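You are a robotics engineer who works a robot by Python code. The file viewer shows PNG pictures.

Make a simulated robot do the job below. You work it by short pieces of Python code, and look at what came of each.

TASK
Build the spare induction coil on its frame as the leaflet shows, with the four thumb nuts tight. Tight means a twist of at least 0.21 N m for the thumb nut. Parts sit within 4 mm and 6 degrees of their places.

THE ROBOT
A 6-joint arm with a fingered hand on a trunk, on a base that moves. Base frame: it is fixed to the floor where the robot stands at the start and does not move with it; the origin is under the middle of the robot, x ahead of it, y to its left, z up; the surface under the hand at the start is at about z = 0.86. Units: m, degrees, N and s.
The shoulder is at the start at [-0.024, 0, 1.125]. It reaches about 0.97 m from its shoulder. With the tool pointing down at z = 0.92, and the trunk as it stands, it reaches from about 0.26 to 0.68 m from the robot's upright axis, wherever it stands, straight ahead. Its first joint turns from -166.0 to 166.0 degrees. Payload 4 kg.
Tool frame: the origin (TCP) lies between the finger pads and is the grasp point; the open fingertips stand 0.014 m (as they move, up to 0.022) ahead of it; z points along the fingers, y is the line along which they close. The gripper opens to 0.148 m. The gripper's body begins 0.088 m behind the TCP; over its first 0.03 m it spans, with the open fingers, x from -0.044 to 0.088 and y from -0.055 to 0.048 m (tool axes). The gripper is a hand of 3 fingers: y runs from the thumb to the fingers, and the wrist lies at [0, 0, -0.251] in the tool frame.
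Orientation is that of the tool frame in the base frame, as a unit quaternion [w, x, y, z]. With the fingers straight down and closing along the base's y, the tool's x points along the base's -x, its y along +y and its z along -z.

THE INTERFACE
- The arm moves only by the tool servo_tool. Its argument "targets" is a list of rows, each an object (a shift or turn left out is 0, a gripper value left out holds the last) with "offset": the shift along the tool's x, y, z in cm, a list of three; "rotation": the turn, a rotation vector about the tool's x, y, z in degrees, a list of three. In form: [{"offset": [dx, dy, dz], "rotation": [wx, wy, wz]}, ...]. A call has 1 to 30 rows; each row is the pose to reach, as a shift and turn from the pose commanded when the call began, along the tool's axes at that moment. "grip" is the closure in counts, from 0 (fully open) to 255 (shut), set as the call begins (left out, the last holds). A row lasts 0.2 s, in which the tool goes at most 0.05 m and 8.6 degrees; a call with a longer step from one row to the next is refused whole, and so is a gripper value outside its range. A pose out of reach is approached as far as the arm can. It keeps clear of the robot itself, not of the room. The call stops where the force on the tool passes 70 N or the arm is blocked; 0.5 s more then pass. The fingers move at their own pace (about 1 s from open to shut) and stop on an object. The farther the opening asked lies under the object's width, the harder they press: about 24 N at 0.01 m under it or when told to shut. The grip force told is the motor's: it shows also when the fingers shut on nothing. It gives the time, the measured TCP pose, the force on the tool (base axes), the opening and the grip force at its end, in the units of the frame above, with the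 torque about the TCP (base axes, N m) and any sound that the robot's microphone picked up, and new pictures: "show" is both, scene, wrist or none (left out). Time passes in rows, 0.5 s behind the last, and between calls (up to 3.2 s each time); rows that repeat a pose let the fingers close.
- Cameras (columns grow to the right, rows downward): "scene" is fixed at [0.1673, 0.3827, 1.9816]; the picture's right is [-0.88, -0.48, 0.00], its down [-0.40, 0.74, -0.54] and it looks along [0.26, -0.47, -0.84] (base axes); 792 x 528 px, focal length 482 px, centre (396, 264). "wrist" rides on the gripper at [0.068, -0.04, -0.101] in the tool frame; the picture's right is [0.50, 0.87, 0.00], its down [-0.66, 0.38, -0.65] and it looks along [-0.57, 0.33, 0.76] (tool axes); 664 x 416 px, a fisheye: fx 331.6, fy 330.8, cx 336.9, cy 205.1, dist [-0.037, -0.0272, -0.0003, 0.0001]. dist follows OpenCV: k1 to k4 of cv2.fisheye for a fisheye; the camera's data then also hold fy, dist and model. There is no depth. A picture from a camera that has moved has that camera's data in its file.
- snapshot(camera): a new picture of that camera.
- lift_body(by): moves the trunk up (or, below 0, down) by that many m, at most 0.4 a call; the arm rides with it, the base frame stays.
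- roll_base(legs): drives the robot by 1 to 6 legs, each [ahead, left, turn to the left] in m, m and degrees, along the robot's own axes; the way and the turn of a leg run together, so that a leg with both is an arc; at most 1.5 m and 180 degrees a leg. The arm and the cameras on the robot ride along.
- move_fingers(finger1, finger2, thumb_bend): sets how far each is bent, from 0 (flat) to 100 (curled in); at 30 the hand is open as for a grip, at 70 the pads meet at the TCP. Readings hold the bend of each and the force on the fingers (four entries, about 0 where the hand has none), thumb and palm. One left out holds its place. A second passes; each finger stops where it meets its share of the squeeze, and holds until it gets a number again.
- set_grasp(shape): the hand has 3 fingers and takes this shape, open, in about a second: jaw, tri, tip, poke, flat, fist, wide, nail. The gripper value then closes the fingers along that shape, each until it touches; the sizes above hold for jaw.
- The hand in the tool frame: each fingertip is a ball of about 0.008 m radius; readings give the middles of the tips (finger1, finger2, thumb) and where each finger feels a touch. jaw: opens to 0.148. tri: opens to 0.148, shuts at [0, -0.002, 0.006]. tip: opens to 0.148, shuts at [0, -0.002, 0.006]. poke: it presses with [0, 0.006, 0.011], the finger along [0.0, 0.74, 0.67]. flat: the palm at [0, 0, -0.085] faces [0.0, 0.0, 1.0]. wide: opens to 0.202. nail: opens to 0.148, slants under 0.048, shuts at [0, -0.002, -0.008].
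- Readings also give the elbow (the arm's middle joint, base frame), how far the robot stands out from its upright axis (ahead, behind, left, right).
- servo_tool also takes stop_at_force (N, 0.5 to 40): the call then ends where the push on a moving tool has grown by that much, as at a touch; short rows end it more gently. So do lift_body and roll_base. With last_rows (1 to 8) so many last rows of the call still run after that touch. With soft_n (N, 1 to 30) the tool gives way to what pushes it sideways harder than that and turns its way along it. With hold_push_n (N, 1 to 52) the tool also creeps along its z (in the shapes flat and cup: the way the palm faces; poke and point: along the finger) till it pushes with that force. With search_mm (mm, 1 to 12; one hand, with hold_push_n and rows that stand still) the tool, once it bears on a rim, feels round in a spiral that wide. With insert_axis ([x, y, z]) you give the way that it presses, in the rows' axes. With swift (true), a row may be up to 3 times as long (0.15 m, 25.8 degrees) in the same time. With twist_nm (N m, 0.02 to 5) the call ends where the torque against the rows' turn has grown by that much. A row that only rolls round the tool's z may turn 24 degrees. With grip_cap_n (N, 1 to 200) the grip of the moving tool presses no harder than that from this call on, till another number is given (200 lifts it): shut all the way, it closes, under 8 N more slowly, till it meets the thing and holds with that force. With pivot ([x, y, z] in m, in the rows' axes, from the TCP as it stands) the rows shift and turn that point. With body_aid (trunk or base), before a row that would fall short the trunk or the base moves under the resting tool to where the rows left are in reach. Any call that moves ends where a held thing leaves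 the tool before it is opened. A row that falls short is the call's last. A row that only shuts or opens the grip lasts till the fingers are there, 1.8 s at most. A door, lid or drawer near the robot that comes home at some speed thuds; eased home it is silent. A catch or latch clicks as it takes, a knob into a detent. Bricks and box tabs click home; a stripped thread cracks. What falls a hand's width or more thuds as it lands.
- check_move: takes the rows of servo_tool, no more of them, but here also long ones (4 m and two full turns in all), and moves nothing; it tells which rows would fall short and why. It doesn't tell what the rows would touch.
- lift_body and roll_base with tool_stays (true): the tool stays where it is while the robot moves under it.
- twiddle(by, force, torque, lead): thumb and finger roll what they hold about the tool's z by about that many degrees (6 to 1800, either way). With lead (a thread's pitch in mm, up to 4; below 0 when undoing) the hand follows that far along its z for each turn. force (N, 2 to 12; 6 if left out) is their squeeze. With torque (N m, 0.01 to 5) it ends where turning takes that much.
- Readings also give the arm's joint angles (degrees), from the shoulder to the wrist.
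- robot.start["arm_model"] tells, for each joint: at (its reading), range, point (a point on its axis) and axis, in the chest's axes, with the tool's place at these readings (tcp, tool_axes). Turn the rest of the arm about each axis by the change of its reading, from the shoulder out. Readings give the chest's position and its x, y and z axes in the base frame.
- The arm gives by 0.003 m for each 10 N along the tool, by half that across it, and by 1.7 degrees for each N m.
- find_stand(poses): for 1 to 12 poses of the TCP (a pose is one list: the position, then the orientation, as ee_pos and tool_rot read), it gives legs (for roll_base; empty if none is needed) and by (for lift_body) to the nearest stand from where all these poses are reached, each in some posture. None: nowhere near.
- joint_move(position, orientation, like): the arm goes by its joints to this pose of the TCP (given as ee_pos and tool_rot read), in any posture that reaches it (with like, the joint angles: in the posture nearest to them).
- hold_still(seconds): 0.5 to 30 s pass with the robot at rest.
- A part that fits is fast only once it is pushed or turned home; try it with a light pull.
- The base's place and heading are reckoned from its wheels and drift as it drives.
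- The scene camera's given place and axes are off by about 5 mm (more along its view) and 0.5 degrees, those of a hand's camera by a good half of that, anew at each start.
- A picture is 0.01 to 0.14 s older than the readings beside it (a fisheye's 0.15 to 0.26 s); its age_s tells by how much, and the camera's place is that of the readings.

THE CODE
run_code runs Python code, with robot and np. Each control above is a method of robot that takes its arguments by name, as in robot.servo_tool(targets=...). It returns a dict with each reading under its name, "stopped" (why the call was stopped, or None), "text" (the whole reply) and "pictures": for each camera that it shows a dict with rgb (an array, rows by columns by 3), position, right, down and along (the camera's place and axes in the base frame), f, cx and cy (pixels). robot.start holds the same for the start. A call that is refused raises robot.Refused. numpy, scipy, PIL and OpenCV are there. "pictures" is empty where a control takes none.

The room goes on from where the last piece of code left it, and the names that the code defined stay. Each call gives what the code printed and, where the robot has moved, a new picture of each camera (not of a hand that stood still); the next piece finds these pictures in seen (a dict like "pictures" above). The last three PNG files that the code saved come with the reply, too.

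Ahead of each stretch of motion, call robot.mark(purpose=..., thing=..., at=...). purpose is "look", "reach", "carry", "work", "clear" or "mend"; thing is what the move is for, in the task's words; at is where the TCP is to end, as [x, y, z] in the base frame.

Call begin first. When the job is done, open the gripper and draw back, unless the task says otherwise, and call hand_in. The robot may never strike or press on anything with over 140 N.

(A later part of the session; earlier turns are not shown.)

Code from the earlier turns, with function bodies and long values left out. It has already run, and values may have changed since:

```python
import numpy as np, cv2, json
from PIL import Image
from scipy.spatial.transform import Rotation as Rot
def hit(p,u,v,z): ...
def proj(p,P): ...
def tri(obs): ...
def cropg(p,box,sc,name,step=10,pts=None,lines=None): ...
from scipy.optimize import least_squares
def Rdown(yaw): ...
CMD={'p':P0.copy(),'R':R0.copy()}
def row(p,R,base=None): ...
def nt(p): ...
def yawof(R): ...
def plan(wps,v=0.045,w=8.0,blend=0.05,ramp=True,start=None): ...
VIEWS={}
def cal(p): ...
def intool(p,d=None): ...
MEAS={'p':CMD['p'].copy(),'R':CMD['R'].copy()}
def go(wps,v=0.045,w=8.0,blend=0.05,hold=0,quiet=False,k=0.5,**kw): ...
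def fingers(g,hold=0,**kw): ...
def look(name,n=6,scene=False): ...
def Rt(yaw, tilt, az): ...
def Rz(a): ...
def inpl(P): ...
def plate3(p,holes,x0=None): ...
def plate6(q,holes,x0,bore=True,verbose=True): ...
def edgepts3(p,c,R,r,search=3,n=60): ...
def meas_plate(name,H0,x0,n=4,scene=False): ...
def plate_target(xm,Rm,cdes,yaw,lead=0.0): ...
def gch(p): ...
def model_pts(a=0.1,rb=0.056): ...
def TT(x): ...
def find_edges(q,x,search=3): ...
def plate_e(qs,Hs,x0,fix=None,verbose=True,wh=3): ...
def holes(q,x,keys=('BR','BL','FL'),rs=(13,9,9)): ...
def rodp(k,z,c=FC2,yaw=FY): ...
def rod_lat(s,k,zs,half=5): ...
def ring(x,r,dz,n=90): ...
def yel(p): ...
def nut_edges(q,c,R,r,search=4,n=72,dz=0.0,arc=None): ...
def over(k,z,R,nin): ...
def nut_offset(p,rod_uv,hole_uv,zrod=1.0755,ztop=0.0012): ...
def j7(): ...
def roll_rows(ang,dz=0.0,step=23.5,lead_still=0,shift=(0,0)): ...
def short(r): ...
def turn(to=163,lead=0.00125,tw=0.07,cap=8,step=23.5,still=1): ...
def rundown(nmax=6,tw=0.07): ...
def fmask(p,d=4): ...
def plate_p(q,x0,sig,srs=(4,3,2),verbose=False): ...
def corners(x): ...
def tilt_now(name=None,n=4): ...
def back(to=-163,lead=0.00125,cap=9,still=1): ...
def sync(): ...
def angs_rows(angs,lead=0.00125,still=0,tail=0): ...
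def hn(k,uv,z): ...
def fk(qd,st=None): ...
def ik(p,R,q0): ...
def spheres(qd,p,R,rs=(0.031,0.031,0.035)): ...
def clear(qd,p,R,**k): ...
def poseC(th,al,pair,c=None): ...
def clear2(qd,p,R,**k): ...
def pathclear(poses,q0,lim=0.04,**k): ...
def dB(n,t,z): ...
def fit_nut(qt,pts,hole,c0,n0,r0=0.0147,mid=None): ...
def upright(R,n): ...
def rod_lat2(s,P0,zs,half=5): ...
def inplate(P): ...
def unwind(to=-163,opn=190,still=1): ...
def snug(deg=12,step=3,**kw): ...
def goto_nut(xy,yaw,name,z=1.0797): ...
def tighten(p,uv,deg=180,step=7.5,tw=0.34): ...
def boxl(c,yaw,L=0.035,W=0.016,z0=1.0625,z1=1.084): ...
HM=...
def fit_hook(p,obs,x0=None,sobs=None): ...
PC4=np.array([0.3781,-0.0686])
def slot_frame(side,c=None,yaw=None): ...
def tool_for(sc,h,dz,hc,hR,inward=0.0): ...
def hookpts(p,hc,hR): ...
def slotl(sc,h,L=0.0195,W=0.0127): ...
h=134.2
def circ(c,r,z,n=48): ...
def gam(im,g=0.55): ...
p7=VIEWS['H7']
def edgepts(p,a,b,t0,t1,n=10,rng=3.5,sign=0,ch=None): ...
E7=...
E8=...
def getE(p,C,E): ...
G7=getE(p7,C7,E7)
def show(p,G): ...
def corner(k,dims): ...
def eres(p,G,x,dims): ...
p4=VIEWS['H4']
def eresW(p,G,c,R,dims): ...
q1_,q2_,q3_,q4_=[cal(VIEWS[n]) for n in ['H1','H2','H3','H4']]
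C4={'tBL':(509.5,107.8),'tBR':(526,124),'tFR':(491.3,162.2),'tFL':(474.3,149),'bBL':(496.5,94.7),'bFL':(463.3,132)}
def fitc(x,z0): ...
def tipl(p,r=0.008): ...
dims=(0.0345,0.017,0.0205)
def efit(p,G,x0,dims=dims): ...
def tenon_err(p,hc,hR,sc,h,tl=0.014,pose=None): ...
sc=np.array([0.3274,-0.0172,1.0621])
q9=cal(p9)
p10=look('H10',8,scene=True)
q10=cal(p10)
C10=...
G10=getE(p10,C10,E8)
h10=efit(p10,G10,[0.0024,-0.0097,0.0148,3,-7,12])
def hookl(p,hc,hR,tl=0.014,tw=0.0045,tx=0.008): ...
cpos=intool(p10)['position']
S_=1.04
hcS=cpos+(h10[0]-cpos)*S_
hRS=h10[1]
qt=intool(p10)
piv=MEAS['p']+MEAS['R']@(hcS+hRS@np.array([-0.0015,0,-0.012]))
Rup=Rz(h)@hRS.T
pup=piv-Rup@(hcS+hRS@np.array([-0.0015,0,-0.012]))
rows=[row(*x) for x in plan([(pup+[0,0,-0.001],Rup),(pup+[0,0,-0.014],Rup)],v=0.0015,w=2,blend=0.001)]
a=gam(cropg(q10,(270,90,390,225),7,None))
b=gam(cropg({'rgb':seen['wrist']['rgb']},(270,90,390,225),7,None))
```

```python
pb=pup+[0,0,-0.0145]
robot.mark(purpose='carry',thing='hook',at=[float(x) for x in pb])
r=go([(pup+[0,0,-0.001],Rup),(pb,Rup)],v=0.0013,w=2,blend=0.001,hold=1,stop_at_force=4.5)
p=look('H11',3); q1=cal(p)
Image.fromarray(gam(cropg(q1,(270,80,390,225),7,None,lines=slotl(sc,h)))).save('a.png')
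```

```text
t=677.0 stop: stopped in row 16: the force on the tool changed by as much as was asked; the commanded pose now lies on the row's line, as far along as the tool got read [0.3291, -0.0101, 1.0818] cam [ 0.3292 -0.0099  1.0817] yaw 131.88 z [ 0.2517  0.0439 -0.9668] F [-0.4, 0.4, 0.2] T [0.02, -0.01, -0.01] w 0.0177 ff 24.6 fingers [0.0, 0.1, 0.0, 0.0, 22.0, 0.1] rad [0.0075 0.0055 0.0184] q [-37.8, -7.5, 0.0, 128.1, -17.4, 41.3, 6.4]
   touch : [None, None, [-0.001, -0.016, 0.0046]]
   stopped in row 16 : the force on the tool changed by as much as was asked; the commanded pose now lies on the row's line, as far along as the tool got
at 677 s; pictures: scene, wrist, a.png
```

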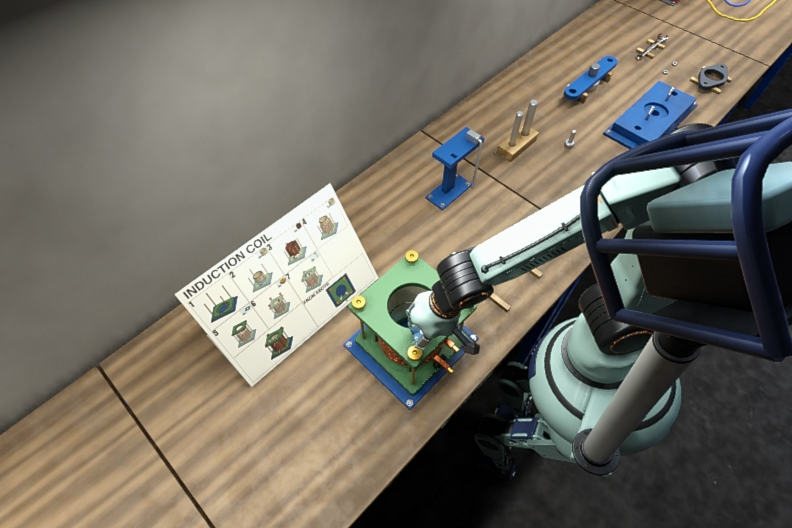

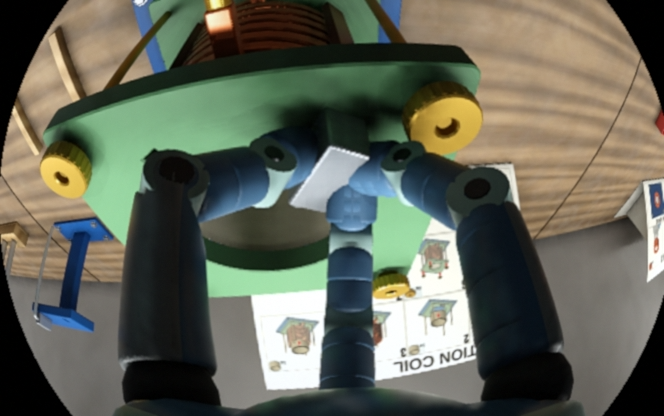

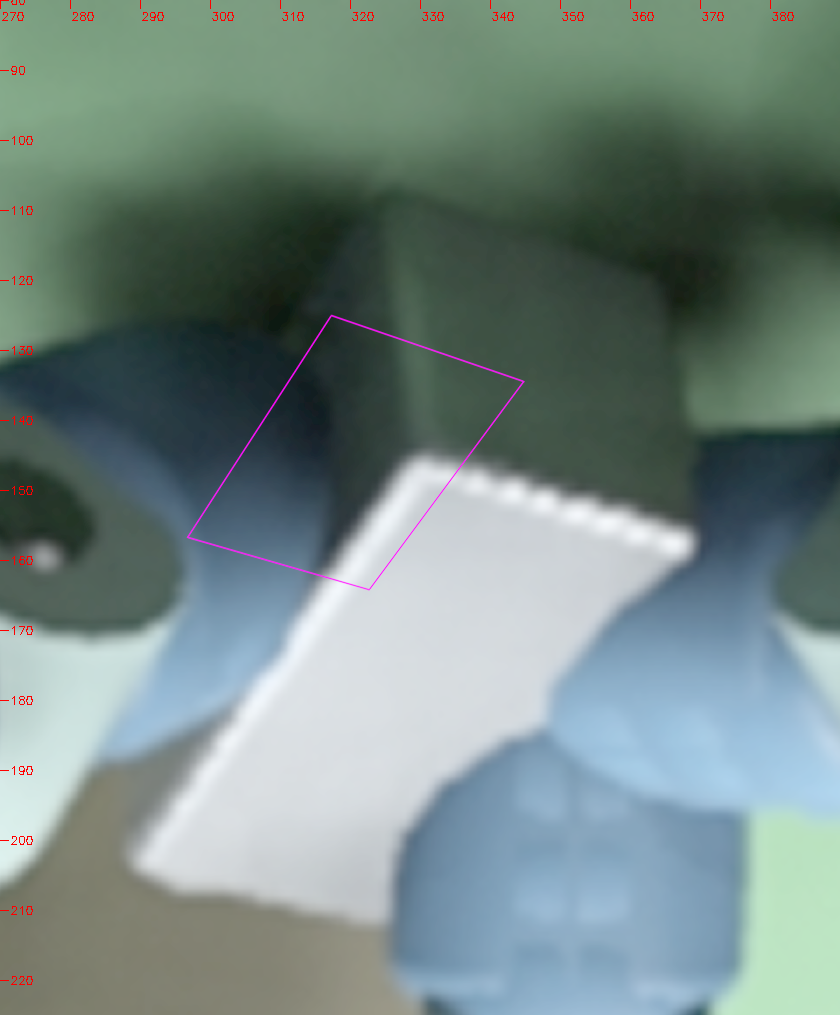

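```python
p11=VIEWS['H11']
pl=MEAS['p']+np.array([0.003,-0.002,0.05])
robot.mark(purpose='clear',thing='hook',at=[float(x) for x in pl])
r=fingers(198,hold=2)
if max(r['finger forces'])<2.0:
    r=go([(CMD['p']+[0,0,0.02],CMD['R']),(pl,Rdown(120))],v=0.012,w=7,blend=0.008,hold=2)
    p=look('H12',5,scene=True); q1=cal(p)
    Image.fromarray(gam(cropg(q1,(240,30,440,200),6,None))).save('a.png')
```

```text
t=678.7 stop: None read [0.3302, -0.0105, 1.0831] cam [ 0.3299 -0.0107  1.0835] yaw 131.83 z [ 0.2516  0.0478 -0.9667] F [0.4, -1.9, 3.9] T [0.09, 0.02, 0.01] w 0.0333 ff 0.0 fingers [4.4, 0.0, 0.0, 0.1, 0.0, 0.1] rad [0.0219 0.0237 0.0252] q [-37.7, -7.7, 0.0, 128.1, -17.1, 41.4, 6.0]
   mean force : [-0.18, -0.66, 2.15]
   touch : [[0.0264, 0.0139, 0.0043], None, None]
at 679 s; pictures: scene, wrist
```

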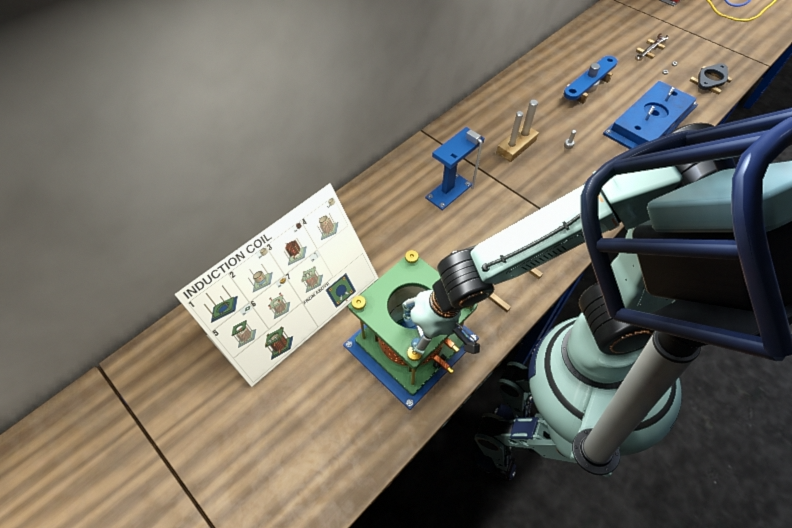

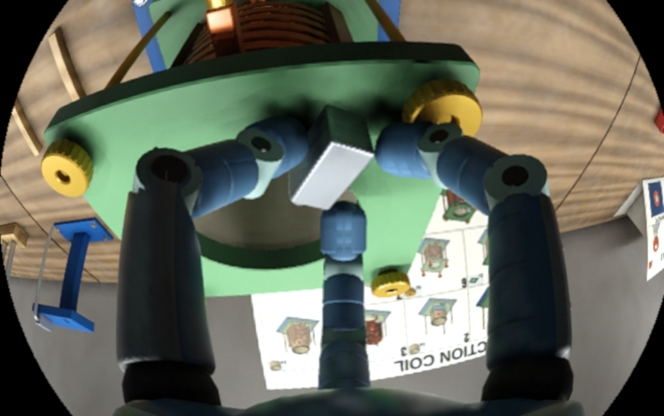

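```python
pR=look('H11b',3)
r=go([(CMD['p']+[0,-0.001,0.02],CMD['R']),(pl,Rdown(120))],v=0.012,w=7,blend=0.008,hold=2)
p=look('H12',5,scene=True); q1=cal(p)
Image.fromarray(gam(cropg(q1,(240,30,440,200),6,None),0.7)).save('a.png')
Image.fromarray(gam(cropg(cal(pR),(270,80,390,225),7,None),0.6)).save('b.png')
```

```text
t=680.4 stop: None read [0.3327, -0.0131, 1.1317] cam [ 0.3327 -0.0124  1.1323] yaw 119.91 z [-0.0016  0.0001 -1.    ] F [0.7, 0.0, -1.1] T [-0.03, 0.0, 0.01] w 0.0333 ff 0.1 fingers [0.0, 0.0, 0.1, 0.1, 0.0, 0.1] rad [0.0243 0.0237 0.0252] q [-33.3, -2.8, 0.0, 111.8, -4.5, 64.8, 5.2]
   mean force : [-0.44, -0.17, 0.3]
at 680 s; pictures: scene, wrist, a.png, b.png
```

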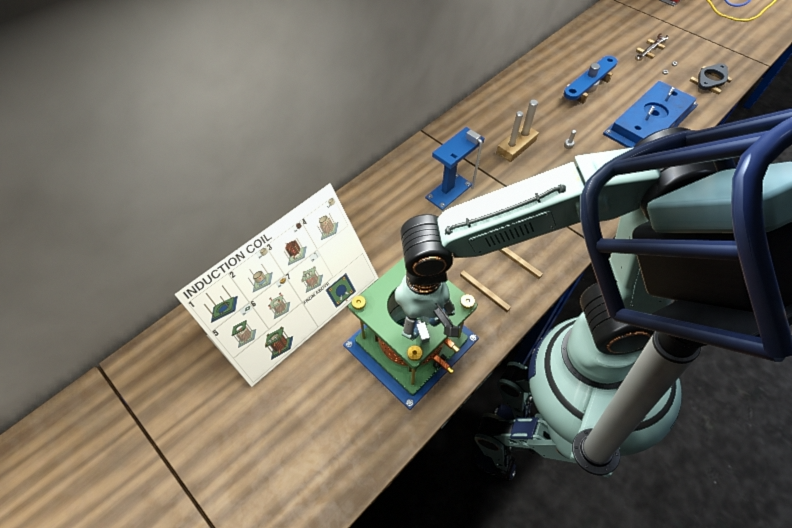

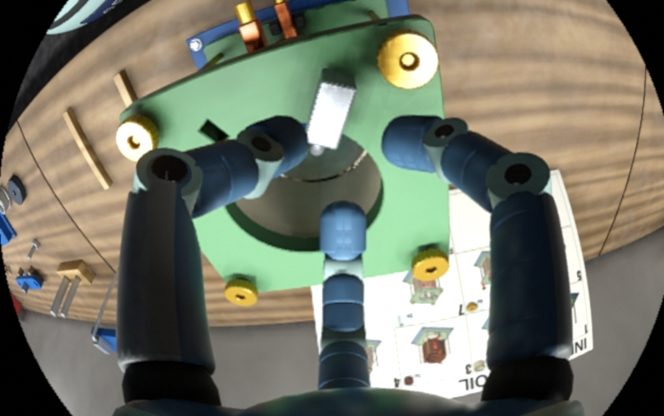

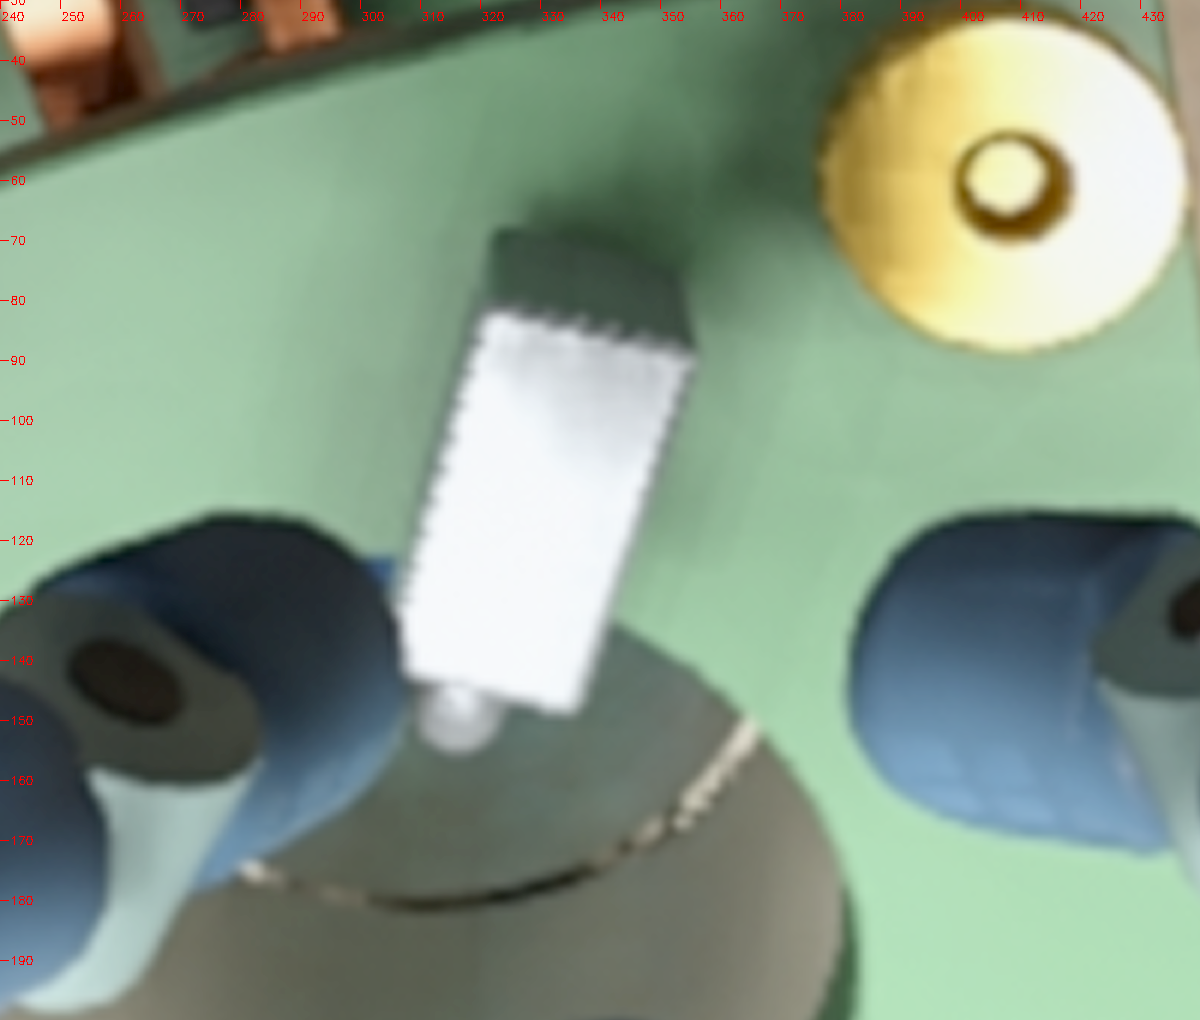

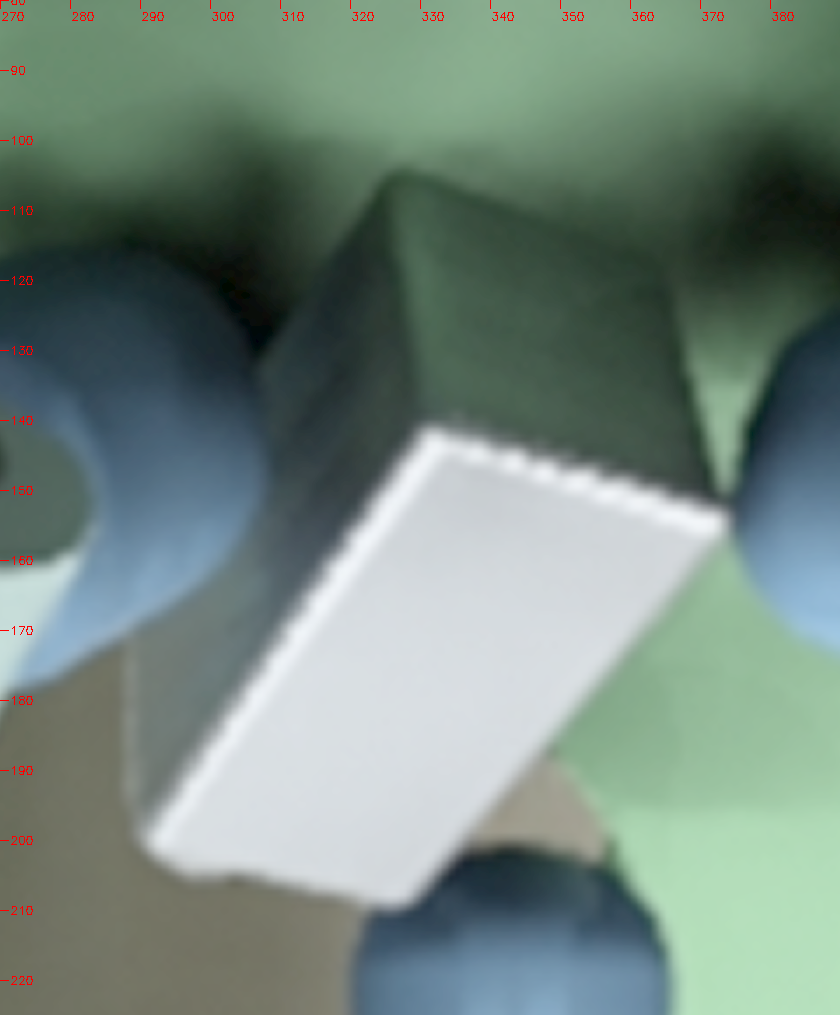

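```python
p12=VIEWS['H12']; qa=cal(pR); qb=cal(p12)
Ca={'tBL':(331.3,140.5),'tBR':(374.7,153.8),'tFL':(289.3,201),'tFR':(328,210),'bBL':(326,104),'bBR':(365,117.5),'bFL':(288,160)}
Cb={'tBL':(320.5,81.3),'tBR':(356,88.5),'tFL':(305.5,142.3),'tFR':(336,149.5),'bBL':(322.3,67.7),'bBR':(353,74.5)}
Ea=[('tBL','tBR',.12,.88),('tFL','tBL',.1,.9),('tFR','tFL',.1,.55),('tBR','tFR',.1,.8),('bBR','tBR',.3,.85),('bBL','bBR',.15,.6),('bFL','tFL',.4,.85),('bFL','bBL',.65,.9)]
Eb=[('tBL','tBR',.12,.88),('tFL','tBL',.35,.9),('tFR','tFL',.08,.35),('tBR','tFR',.1,.9),('bBR','tBR',.25,.8),('bBL','bBR',.1,.45)]
Ga=getE(pR,Ca,Ea); Gb=getE(p12,Cb,Eb)
def f(x):
    R=Rz(x[3])@Rot.from_euler('xy',x[4:6],degrees=True).as_matrix()
    return np.r_[eresW(pR,Ga,x[:3],R,x[6:]),eresW(p12,Gb,x[:3],R,x[6:])]
o=least_squares(f,[0.326,-0.016,1.062,134,0,0,.035,.0175,.021],x_scale=[.001]*3+[1]*3+[.001]*3,loss='soft_l1',f_scale=0.4)
print(np.round(o.x,4),np.sqrt(np.mean(o.fun**2)))
print(np.round(1000*Rz(h).T@(o.x[:3]-sc),1))
for k in('tBL','tBR','tFR'): print(k,tri([(qa,*Ca[k]),(qb,*Cb[k])]))
for nm,pp,G in(('a',pR,Ga),('b',p12,Gb)):
  for z0 in (1.0621,):
    o1=least_squares(lambda x:eresW(pp,G,np.r_[x[:2],z0],Rz(x[2]),x[3:]),[0.326,-0.016,134,.035,.0175,.0215],x_scale=[.001,.001,1,.001,.001,.001],loss='soft_l1',f_scale=0.4); print(nm,np.round(o1.x,4),np.round(np.sqrt(np.mean(o1.fun**2)),2))
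# right slot from H7, H12
def slotc(pp,z=1.0621):
    qq=cal(pp); c=np.ravel(proj(qq,slot_frame('R')[0])); g=pp['rgb'].astype(float).sum(2); x0,y0=int(c[0])-20,int(c[1])-20; sub=g[y0:y0+40,x0:x0+40]
    m=(sub<0.45*np.percentile(sub,75)).astype(np.uint8); n_,lab=cv2.connectedComponents(m); yy,xx=np.nonzero(lab==lab[20,20]); return qq,xx.mean()+x0,yy.mean()+y0
ob=[slotc(VIEWS[n]) for n in('H5','H7','H8')]; print([ (np.round(o_[1:],1),np.round(hit(*o_,1.0621),4)) for o_ in ob]); print(tri(ob))
```

```text
[  0.3254  -0.0158   1.0648 134.719    0.0204  -0.9256   0.0362   0.017
   0.0206] 0.9412899372840974
[2.4 0.4 2.7]
tBL (array([ 0.30780973, -0.00971217,  1.08477378]), [array([-1.5,  0.8]), array([ 0.9, -0.7])])
tBR (array([0.31918443, 0.00286882, 1.08527617]), [array([-1. ,  0.6]), array([ 0.6, -0.5])])
tFR (array([ 0.34434028, -0.0223642 ,  1.0854969 ]), [array([-1. ,  0.5]), array([ 0.8, -0.5])])
a [  0.3278  -0.0161 134.0368   0.0364   0.0176   0.0214] 0.5
b [  0.326   -0.0166 133.9852   0.0348   0.017    0.0231] 0.41
[(array([284.9,  20.4]), array([ 0.3062, -0.0862,  1.0621])), (array([207. , 104.1]), array([ 0.3076, -0.0866,  1.0621])), (array([187.7, 126.6]), array([ 0.307 , -0.0865,  1.0621]))]
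(array([ 0.30659267, -0.08568286,  1.06336685]), [array([0.3, 0.3]), array([-0.4, -0.8]), array([-0.2,  0.3])])
at 680 s; pictures: none, as the robot has not moved
```

```python
dims=(0.036,0.0175,0.0212)
RH=Rdown(-15.8); c2=np.array([0.4712,-0.5958])
ph=np.r_[c2+0.0085*RH[:2,1],1.112]
wps=[(np.array([0.40,-0.30,1.15]),Rdown(52)),(ph+[-0.005,0.03,0.02],Rdown(-8)),(ph,RH)]
rows=[row(*x) for x in plan(wps,v=0.045,w=8.3,blend=0.04)]
t=robot.check_move(targets=rows)['text']; print(len(rows),t[:200])
if 'every row' in t:
    robot.mark(purpose='reach',thing='hook',at=[float(ph[0]),float(ph[1]),1.0765])
    r=go(wps,v=0.045,w=8.3,blend=0.04,hold=2,grip=178)
    p=look('K1',5,scene=True); q1=cal(p)
    Image.fromarray(gam(cropg(q1,(270,60,400,190),7,None),0.8)).save('a.png')
```

```text
18 every row is in reach
fingertips at the last pose, as now bent (base frame): [[0.487, -0.622, 1.106], [0.446, -0.61, 1.106], [0.477, -0.581, 1.106]]
t=684.6 stop: None read [0.4706, -0.6036, 1.1096] cam [ 0.4707 -0.6033  1.1095] yaw 344.39 z [ 0.0013  0.0022 -1.    ] F [0.1, -0.3, -0.2] T [-0.03, -0.01, -0.04] w 0.0446 ff 0.1 fingers [0.1, 0.1, 0.1, 0.0, 0.0, 0.0] rad [0.0295 0.0303 0.0311] q [42.2, 34.2, 0.0, 60.9, 5.4, 79.3, 62.8]
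   mean force : [-0.09, -0.2, -0.19]
at 685 s; pictures: scene, wrist, a.png
```

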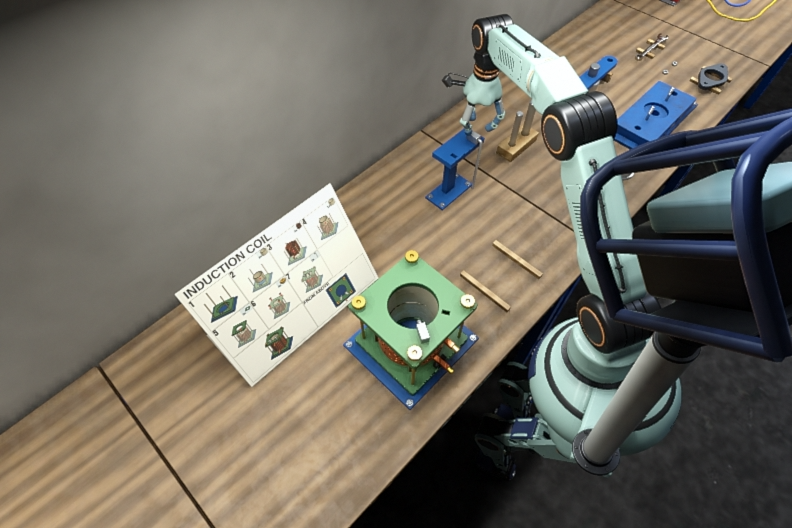

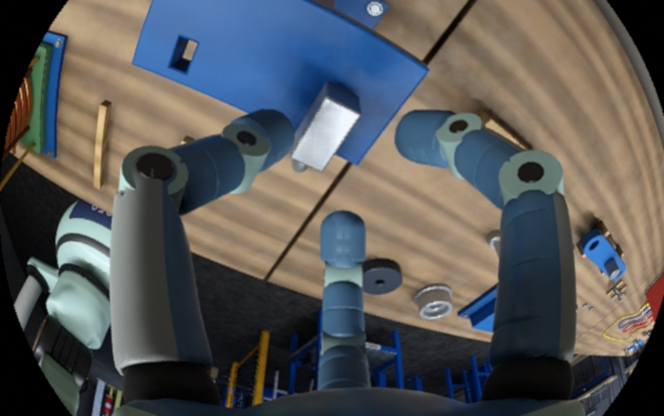

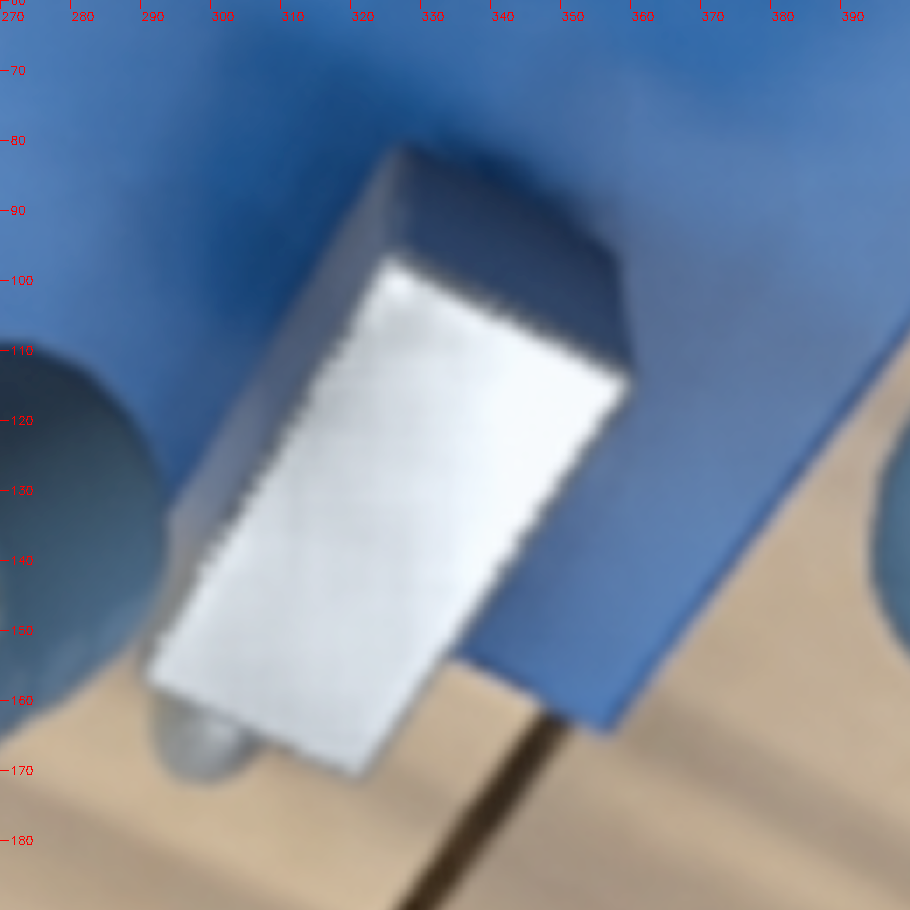

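```python
k1=VIEWS['K1']; qk=cal(k1)
Ck={'tBL':(325.3,96),'tBR':(360.5,113.5),'tFL':(290.3,156.5),'tFR':(322,171.3),'bBL':(326.7,80.3),'bBR':(358,96),'bFL':(293,135)}
Ek=[('tBL','tBR',.12,.88),('tFL','tBL',.1,.9),('tFR','tFL',.08,.35),('tBR','tFR',.1,.9),('bBR','tBR',.25,.8),('bFL','bBL',.15,.9)]
Gk=getE(k1,Ck,Ek)
def f(x): return eresW(k1,Gk,x[:3],Rz(x[3]),dims)
o=least_squares(f,[0.471,-0.596,1.06,-15],x_scale=[.001]*3+[1],loss='soft_l1',f_scale=0.4); print('K1',np.round(o.x,4),np.sqrt(np.mean(o.fun**2)))
E4=[('tBL','tBR',.15,.85),('tFL','tBL',.1,.9),('tFR','tFL',.1,.5),('tBR','tFR',.1,.9),('bFL','bBL',.2,.9)]
G4=getE(p4,C4,E4)
def f(x): 
    R=Rz(x[3])@Rot.from_euler('xy',x[4:6],degrees=True).as_matrix()
    return np.r_[eresW(k1,Gk,x[:3],R,dims),eresW(p4,G4,x[:3],R,dims)]
o2=least_squares(f,[0.471,-0.596,1.06,-15,0,0],x_scale=[.001]*3+[1]*3,loss='soft_l1',f_scale=0.4); print('K1+H4',np.round(o2.x,4),np.sqrt(np.mean(o2.fun**2)))
for k in('tBL','tBR','tFR','tFL'): print(k,tri([(qk,*Ck[k]),(q4_,*C4[k])]))
print('FLcorner',tri([(q1_,270.7,106),(q4_,326,46),(qk,132,62.5)]))
print('BR',tri([(q1_,527,138.5),(q2_,549,180.3),(q4_,553.7,95.3),(qk,428,69)]))
Image.fromarray(gam(cropg(qk,(120,20,220,90),8,None),0.8)).save('a.png')
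Image.fromarray(gam(cropg(qk,(390,40,450,100),8,None),0.8)).save('b.png')
p3=VIEWS['H3']; C3={'tBL':(321.5,129.5),'tBR':(365,151.5),'tFR':(319,214),'tFL':(281.5,197.5),'bBL':(327.3,106),'bBR':(365,125),'bFL':(290,163)}
G3=getE(p3,C3,E7); print('H3',p3['tp']); efit(p3,G3,[0.0016,-0.009,0.0158,1.4,-5,-2.4],dims); efit(p7,G7,[0.0016,-0.009,0.0158,1.4,-5,-2.4],dims);efit(p10,G10,[0.0016,-0.009,0.0158,1.4,-5,12],dims)
```

```text
K1 [  0.4688  -0.5945   1.0552 -15.5826] 0.7366317921823828
K1+H4 [  0.4738  -0.5942   1.0619 -12.0818   0.2441  -5.2473] 0.8798324345279075
tBL (array([ 0.49101332, -0.59016328,  1.08254066]), [array([0. , 0.4]), array([ 0. , -0.3])])
tBR (array([ 0.48662731, -0.60666004,  1.08280887]), [array([0. , 1.2]), array([ 0. , -0.9])])
tFR (array([ 0.45330707, -0.59769105,  1.08277271]), [array([0. , 0.2]), array([-0. , -0.2])])
tFL (array([ 0.45788787, -0.58150693,  1.08269249]), [array([0. , 0.1]), array([-0. , -0.1])])
FLcorner (array([ 0.48444412, -0.48348334,  1.05960002]), [array([-1., -1.]), array([1. , 0.1]), array([-0. ,  0.9])])
BR (array([ 0.51063983, -0.6343101 ,  1.06339795]), [array([-1.7, -2. ]), array([-0. ,  1.3]), array([1.2, 0.1]), array([0.5, 1. ])])
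H3 [ 0.49246396 -0.525758    1.07925463]
[-0.0013 -0.0083  0.0187  0.6281 -2.1607 -1.6837] 0.88
[-0.0007 -0.0084  0.0191  2.1272 -4.9648 -1.8173] 0.7
[ 0.0004 -0.0105  0.0172  2.4748 -8.2199 12.3458] 0.65
at 685 s; pictures: a.png, b.png
```

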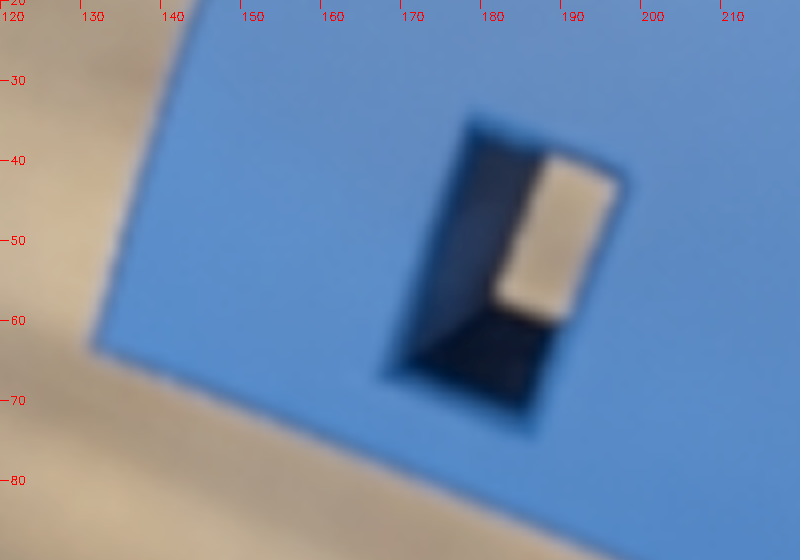

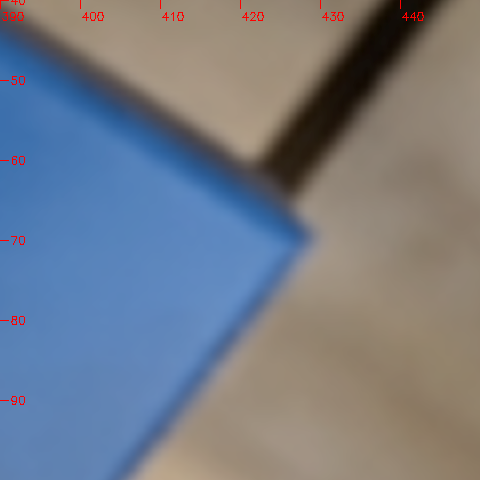

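```python
sync()
RH=Rdown(-15.3); c2=np.array([0.4688,-0.5939])
pg=np.r_[c2+0.0085*RH[:2,1],1.0762]
robot.mark(purpose='reach',thing='hook',at=[float(x) for x in pg])
r=go([(pg+[0,0,0.012],RH),(pg,RH)],v=0.006,w=3,blend=0.003,hold=1,stop_at_force=3)
if not r['stopped'] or MEAS['p'][2]<1.079:
    r=fingers(255,hold=5,grip_cap_n=200)
    p=look('K2',4); q1=cal(p)
    Image.fromarray(gam(cropg(q1,(270,90,390,235),7,None),0.7)).save('a.png')
    print(p['tips'])
```

```text
t=686.5 stop: None read [0.4645, -0.6022, 1.0775] cam [ 0.4655 -0.6028  1.0781] yaw 344.36 z [ 0.0017  0.0024 -1.    ] F [0.1, -0.7, -0.2] T [-0.02, 0.03, 0.0] w 0.0446 ff 0.2 fingers [0.1, 0.0, 0.0, 0.0, 0.1, 0.0] rad [0.0295 0.0303 0.0311] q [42.2, 34.2, 0.0, 66.3, 5.5, 74.0, 62.3]
t=688.9 stop: None read [0.4647, -0.6036, 1.0774] cam [ 0.4654 -0.6035  1.0772] yaw 344.37 z [ 0.0019  0.0028 -1.    ] F [0.1, 1.0, -0.2] T [0.02, 0.0, 0.03] w 0.0172 ff 23.8 fingers [0.0, 0.0, 0.0, 0.1, 22.7, 0.1] rad [0.0058 0.0066 0.0233] q [42.2, 34.2, 0.0, 66.3, 5.5, 73.9, 62.3]
   mean force : [0.06, 0.03, 0.05]
   touch : [None, None, [0.0, -0.0192, 0.0055]]
[[ 0.0045  0.0037  0.0048]
 [-0.0052  0.0041  0.0047]
 [-0.0004 -0.0233  0.0044]]
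at 689 s; pictures: scene, wrist, a.png
```

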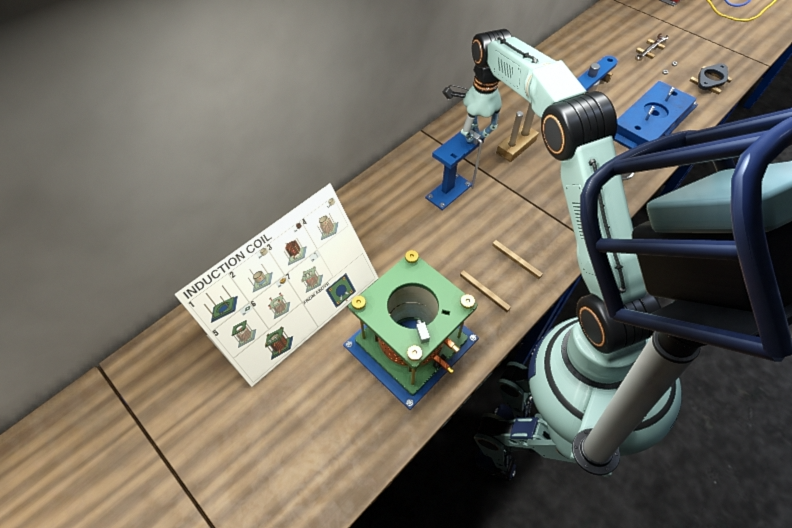

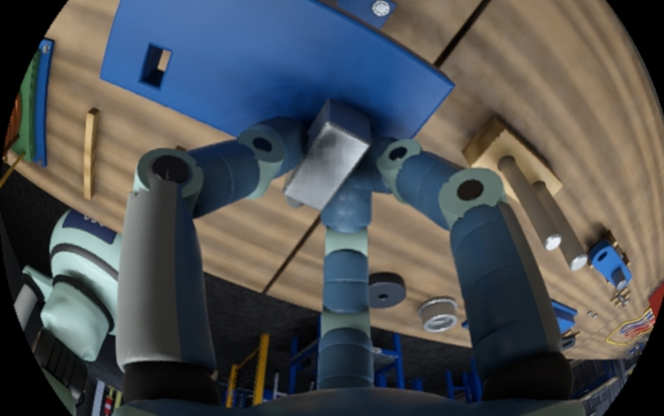

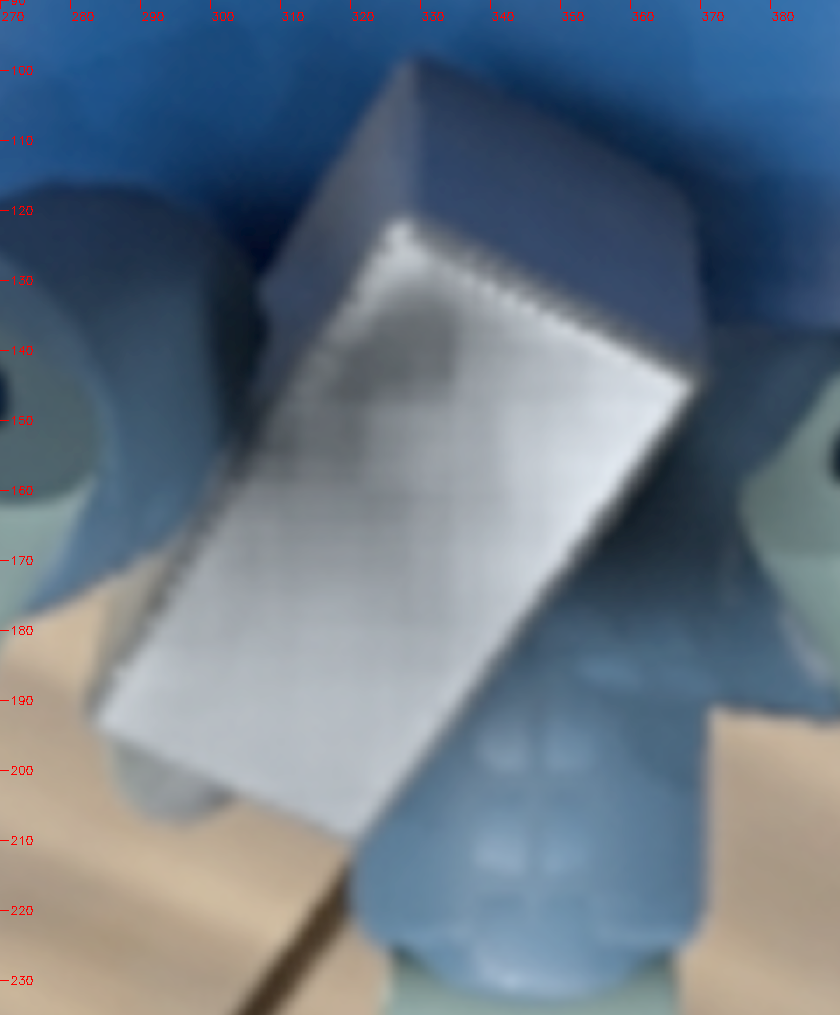

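```python
k2=VIEWS['K2']
CK={'tBL':(326.7,120.3),'tBR':(369.7,144.5),'tFR':(321.3,210),'tFL':(282.7,193),'bBL':(328.5,97.5),'bBR':(368,118),'bFL':(288,160)}
GK=getE(k2,CK,E7); hK=efit(k2,GK,[0.0016,-0.009,0.0158,1.4,-2,-1],dims)
sync(); P0=CMD['p'].copy(); R0=CMD['R'].copy()
nh=np.array([np.cos(np.radians(-15.8)),np.sin(np.radians(-15.8)),0]); th=np.array([-nh[1],nh[0],0])
w1=[(P0+[0,0,0.008],R0),(P0+[0,0,0.026],R0),(P0-0.03*nh+0.01*th+[0,0,0.055],Rdown(-5)),(P0-0.06*nh+0.07*th+[0,0,0.11],Rdown(22))]
scR,hRt=slot_frame('R'); scR=np.array([0.3071,-0.0864,1.0621])
pH,RHov=tool_for(scR,hRt,0.222,*hK,inward=0.018); print(pH,yawof(RHov),RHov[:,2],w1[-1][0])
w2=[(np.array([0.405,-0.36,1.275]),Rdown(85)),(np.array([0.365,-0.20,1.315]),Rdown(150)),(pH,RHov)]
PP=plan(w2,v=0.04,w=8.0,blend=0.05,start={'p':w1[-1][0],'R':w1[-1][1]})
tipT=hK[0]+hK[1]@np.array([-0.0295,0,-0.176])
for P_,R_ in plan(w1,v=0.015,w=6,blend=0.012)+PP:
    T_=P_+R_@tipT; print(np.round(P_,3),round(yawof(R_)),np.round(T_,3),np.round(nt(T_)[:2],3),round(np.linalg.norm(T_[:2]-PC4),3))
print(robot.check_move(targets=[row(*x) for x in plan(w1,v=0.015,w=6,blend=0.012)])['text'][:120])
print(robot.check_move(targets=[row(*x) for x in [w1[-1]]+PP[::2][:9]+[(pH,Rdown(160))]])['text'][:120])
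```

```text
[ 0.0023 -0.009   0.0184 -0.0918 -2.8207 -1.8542] 0.7
[ 0.32217633 -0.07270558  1.30226501] 194.29178409100984 [ 0.05564993 -0.01921376 -0.99826545] [ 0.42674994 -0.5197829   1.18717998]
[ 0.465 -0.603  1.085] 344 [ 0.449 -0.595  0.889] [ 0.595 -0.448] 0.531
[ 0.465 -0.603  1.099] 344 [ 0.448 -0.594  0.903] [ 0.595 -0.448] 0.531
[ 0.459 -0.599  1.11 ] 347 [ 0.442 -0.591  0.914] [ 0.588 -0.447] 0.527
[ 0.451 -0.593  1.12 ] 350 [ 0.433 -0.587  0.924] [ 0.578 -0.445] 0.521
[ 0.443 -0.587  1.129] 354 [ 0.425 -0.582  0.934] [ 0.568 -0.442] 0.515
[ 0.438 -0.578  1.138] 358 [ 0.42  -0.574  0.943] [ 0.562 -0.436] 0.507
[ 0.436 -0.568  1.147] 2 [ 0.417 -0.565  0.952] [ 0.557 -0.428] 0.498
[ 0.434 -0.557  1.156] 7 [ 0.415 -0.556  0.961] [ 0.552 -0.42 ] 0.489
[ 0.432 -0.546  1.165] 11 [ 0.413 -0.546  0.97 ] [ 0.548 -0.412] 0.479
[ 0.43  -0.535  1.174] 16 [ 0.411 -0.537  0.979] [ 0.543 -0.403] 0.47
[ 0.428 -0.525  1.183] 20 [ 0.409 -0.528  0.988] [ 0.539 -0.395] 0.46
[ 0.427 -0.52   1.187] 22 [ 0.408 -0.524  0.992] [ 0.537 -0.391] 0.456
[ 0.425 -0.509  1.193] 26 [ 0.407 -0.514  0.998] [ 0.533 -0.382] 0.446
[ 0.423 -0.489  1.204] 34 [ 0.405 -0.497  1.009] [ 0.527 -0.366] 0.429
[ 0.42  -0.469  1.215] 42 [ 0.404 -0.479  1.02 ] [ 0.52  -0.349] 0.411
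[ 0.417 -0.449  1.226] 50 [ 0.403 -0.461  1.03 ] [ 0.514 -0.332] 0.393
[ 0.414 -0.429  1.237] 58 [ 0.402 -0.443  1.041] [ 0.508 -0.315] 0.375
[ 0.412 -0.409  1.248] 65 [ 0.401 -0.425  1.052] [ 0.503 -0.298] 0.357
[ 0.409 -0.39   1.259] 73 [ 0.401 -0.406  1.063] [ 0.497 -0.28 ] 0.339
[ 0.406 -0.37   1.269] 81 [ 0.4   -0.388  1.073] [ 0.491 -0.262] 0.32
[ 0.402 -0.35   1.277] 89 [ 0.399 -0.369  1.081] [ 0.485 -0.244] 0.301
[ 0.398 -0.331  1.282] 97 [ 0.397 -0.35   1.087] [ 0.478 -0.227] 0.282
[ 0.393 -0.312  1.287] 105 [ 0.394 -0.33   1.092] [ 0.47  -0.209] 0.262
[ 0.388 -0.292  1.292] 112 [ 0.392 -0.311  1.096] [ 0.463 -0.191] 0.243
[ 0.383 -0.273  1.297] 120 [ 0.39  -0.291  1.101] [ 0.455 -0.172] 0.222
[ 0.378 -0.254  1.302] 128 [ 0.387 -0.27   1.106] [ 0.447 -0.153] 0.202
[ 0.374 -0.234  1.306] 136 [ 0.385 -0.25   1.111] [ 0.439 -0.134] 0.181
[ 0.369 -0.215  1.311] 144 [ 0.382 -0.229  1.115] [ 0.43  -0.115] 0.16
[ 0.363 -0.195  1.313] 152 [ 0.378 -0.206  1.117] [ 0.42  -0.094] 0.138
[ 0.356 -0.173  1.312] 159 [ 0.374 -0.184  1.117] [ 0.41  -0.074] 0.115
[ 0.348 -0.15   1.31 ] 167 [ 0.369 -0.16   1.115] [ 0.399 -0.052] 0.092
[ 0.341 -0.128  1.308] 175 [ 0.365 -0.136  1.113] [ 0.388 -0.03 ] 0.069
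[ 0.333 -0.105  1.306] 183 [ 0.36  -0.111  1.111] [ 0.376 -0.008] 0.046
[ 0.326 -0.083  1.303] 191 [ 0.354 -0.086  1.109] [0.364 0.015] 0.03
[ 0.322 -0.073  1.302] 194 [ 0.352 -0.075  1.108] [0.359 0.025] 0.027
every row is in reach
fingertips at the last pose, as now bent (base frame): [[0.433, -0.521, 1.183], [0.424, -0.525, 1.
every row is in reach
fingertips at the last pose, as now bent (base frame): [[0.318, -0.067, 1.296], [0.327, -0.07, 1.2
at 689 s; pictures: scene, wrist
```

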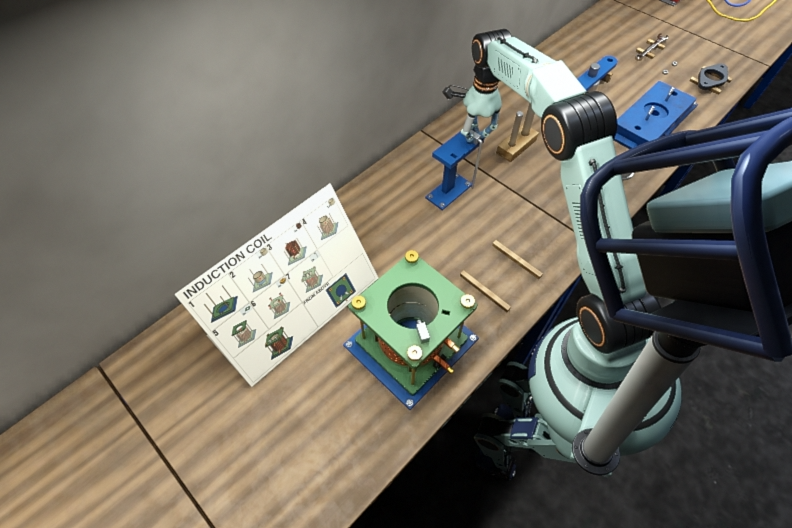

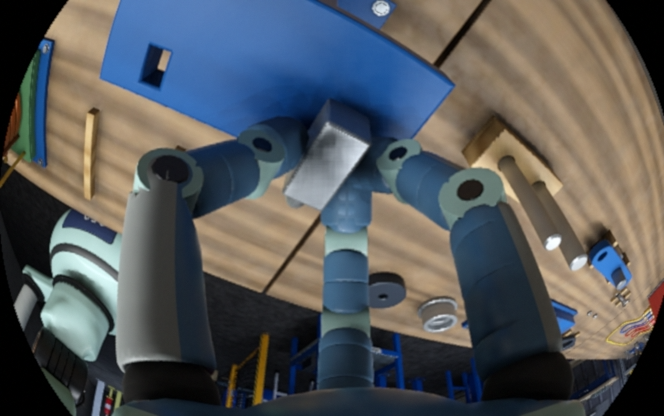

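```python
robot.mark(purpose='carry',thing='hook',at=[0.317,-0.076,1.082])
r=go(w1,v=0.015,w=6,blend=0.012)
pp=look('K3',1)
ok=(not r['stopped']) and r['finger forces'][4]>15 and -np.array(r['fingertips'])[2,1]>0.021
print(ok,r['fingertips'])
if ok:
    r=go(w2,v=0.04,w=8.0,blend=0.05,hold=2)
    p=look('K4',5,scene=True); q1=cal(p)
    Image.fromarray(gam(cropg(q1,(260,10,400,230),5,None),0.7)).save('a.png')
```

```text
t=691.8 stop: None read [0.4272, -0.5197, 1.1881] cam [ 0.4272 -0.5194  1.1878] yaw 22.25 z [-0.0046  0.0007 -1.    ] F [0.3, 0.4, -2.0] T [-0.02, -0.02, 0.02] w 0.0172 ff 24.2 fingers [0.0, 0.1, 0.0, 0.0, 22.6, 0.0] rad [0.0058 0.0066 0.0233] q [38.8, 17.3, 0.0, 75.5, 4.7, 81.5, 28.6]
   touch : [None, None, [-0.0005, -0.0194, 0.0045]]
True [[0.0045, 0.0037, 0.0048], [-0.0052, 0.0041, 0.0047], [-0.0004, -0.0233, 0.0044]]
t=696.9 stop: None read [0.3228, -0.0724, 1.3006] cam [ 0.3224 -0.0722  1.3005] yaw 194.50 z [ 0.0575 -0.0233 -0.9981] F [-0.4, 0.3, -1.9] T [0.01, 0.03, -0.01] w 0.0171 ff 24.0 fingers [0.0, 0.0, 0.0, 0.0, 22.6, 0.0] rad [0.0058 0.0066 0.0233] q [-29.5, -12.8, 0.0, 94.1, -6.5, 89.8, -75.2]
   mean force : [-0.02, 0.52, -1.64]
   touch : [None, None, [0.0005, -0.0196, 0.0052]]
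at 697 s; pictures: scene, wrist, a.png
```

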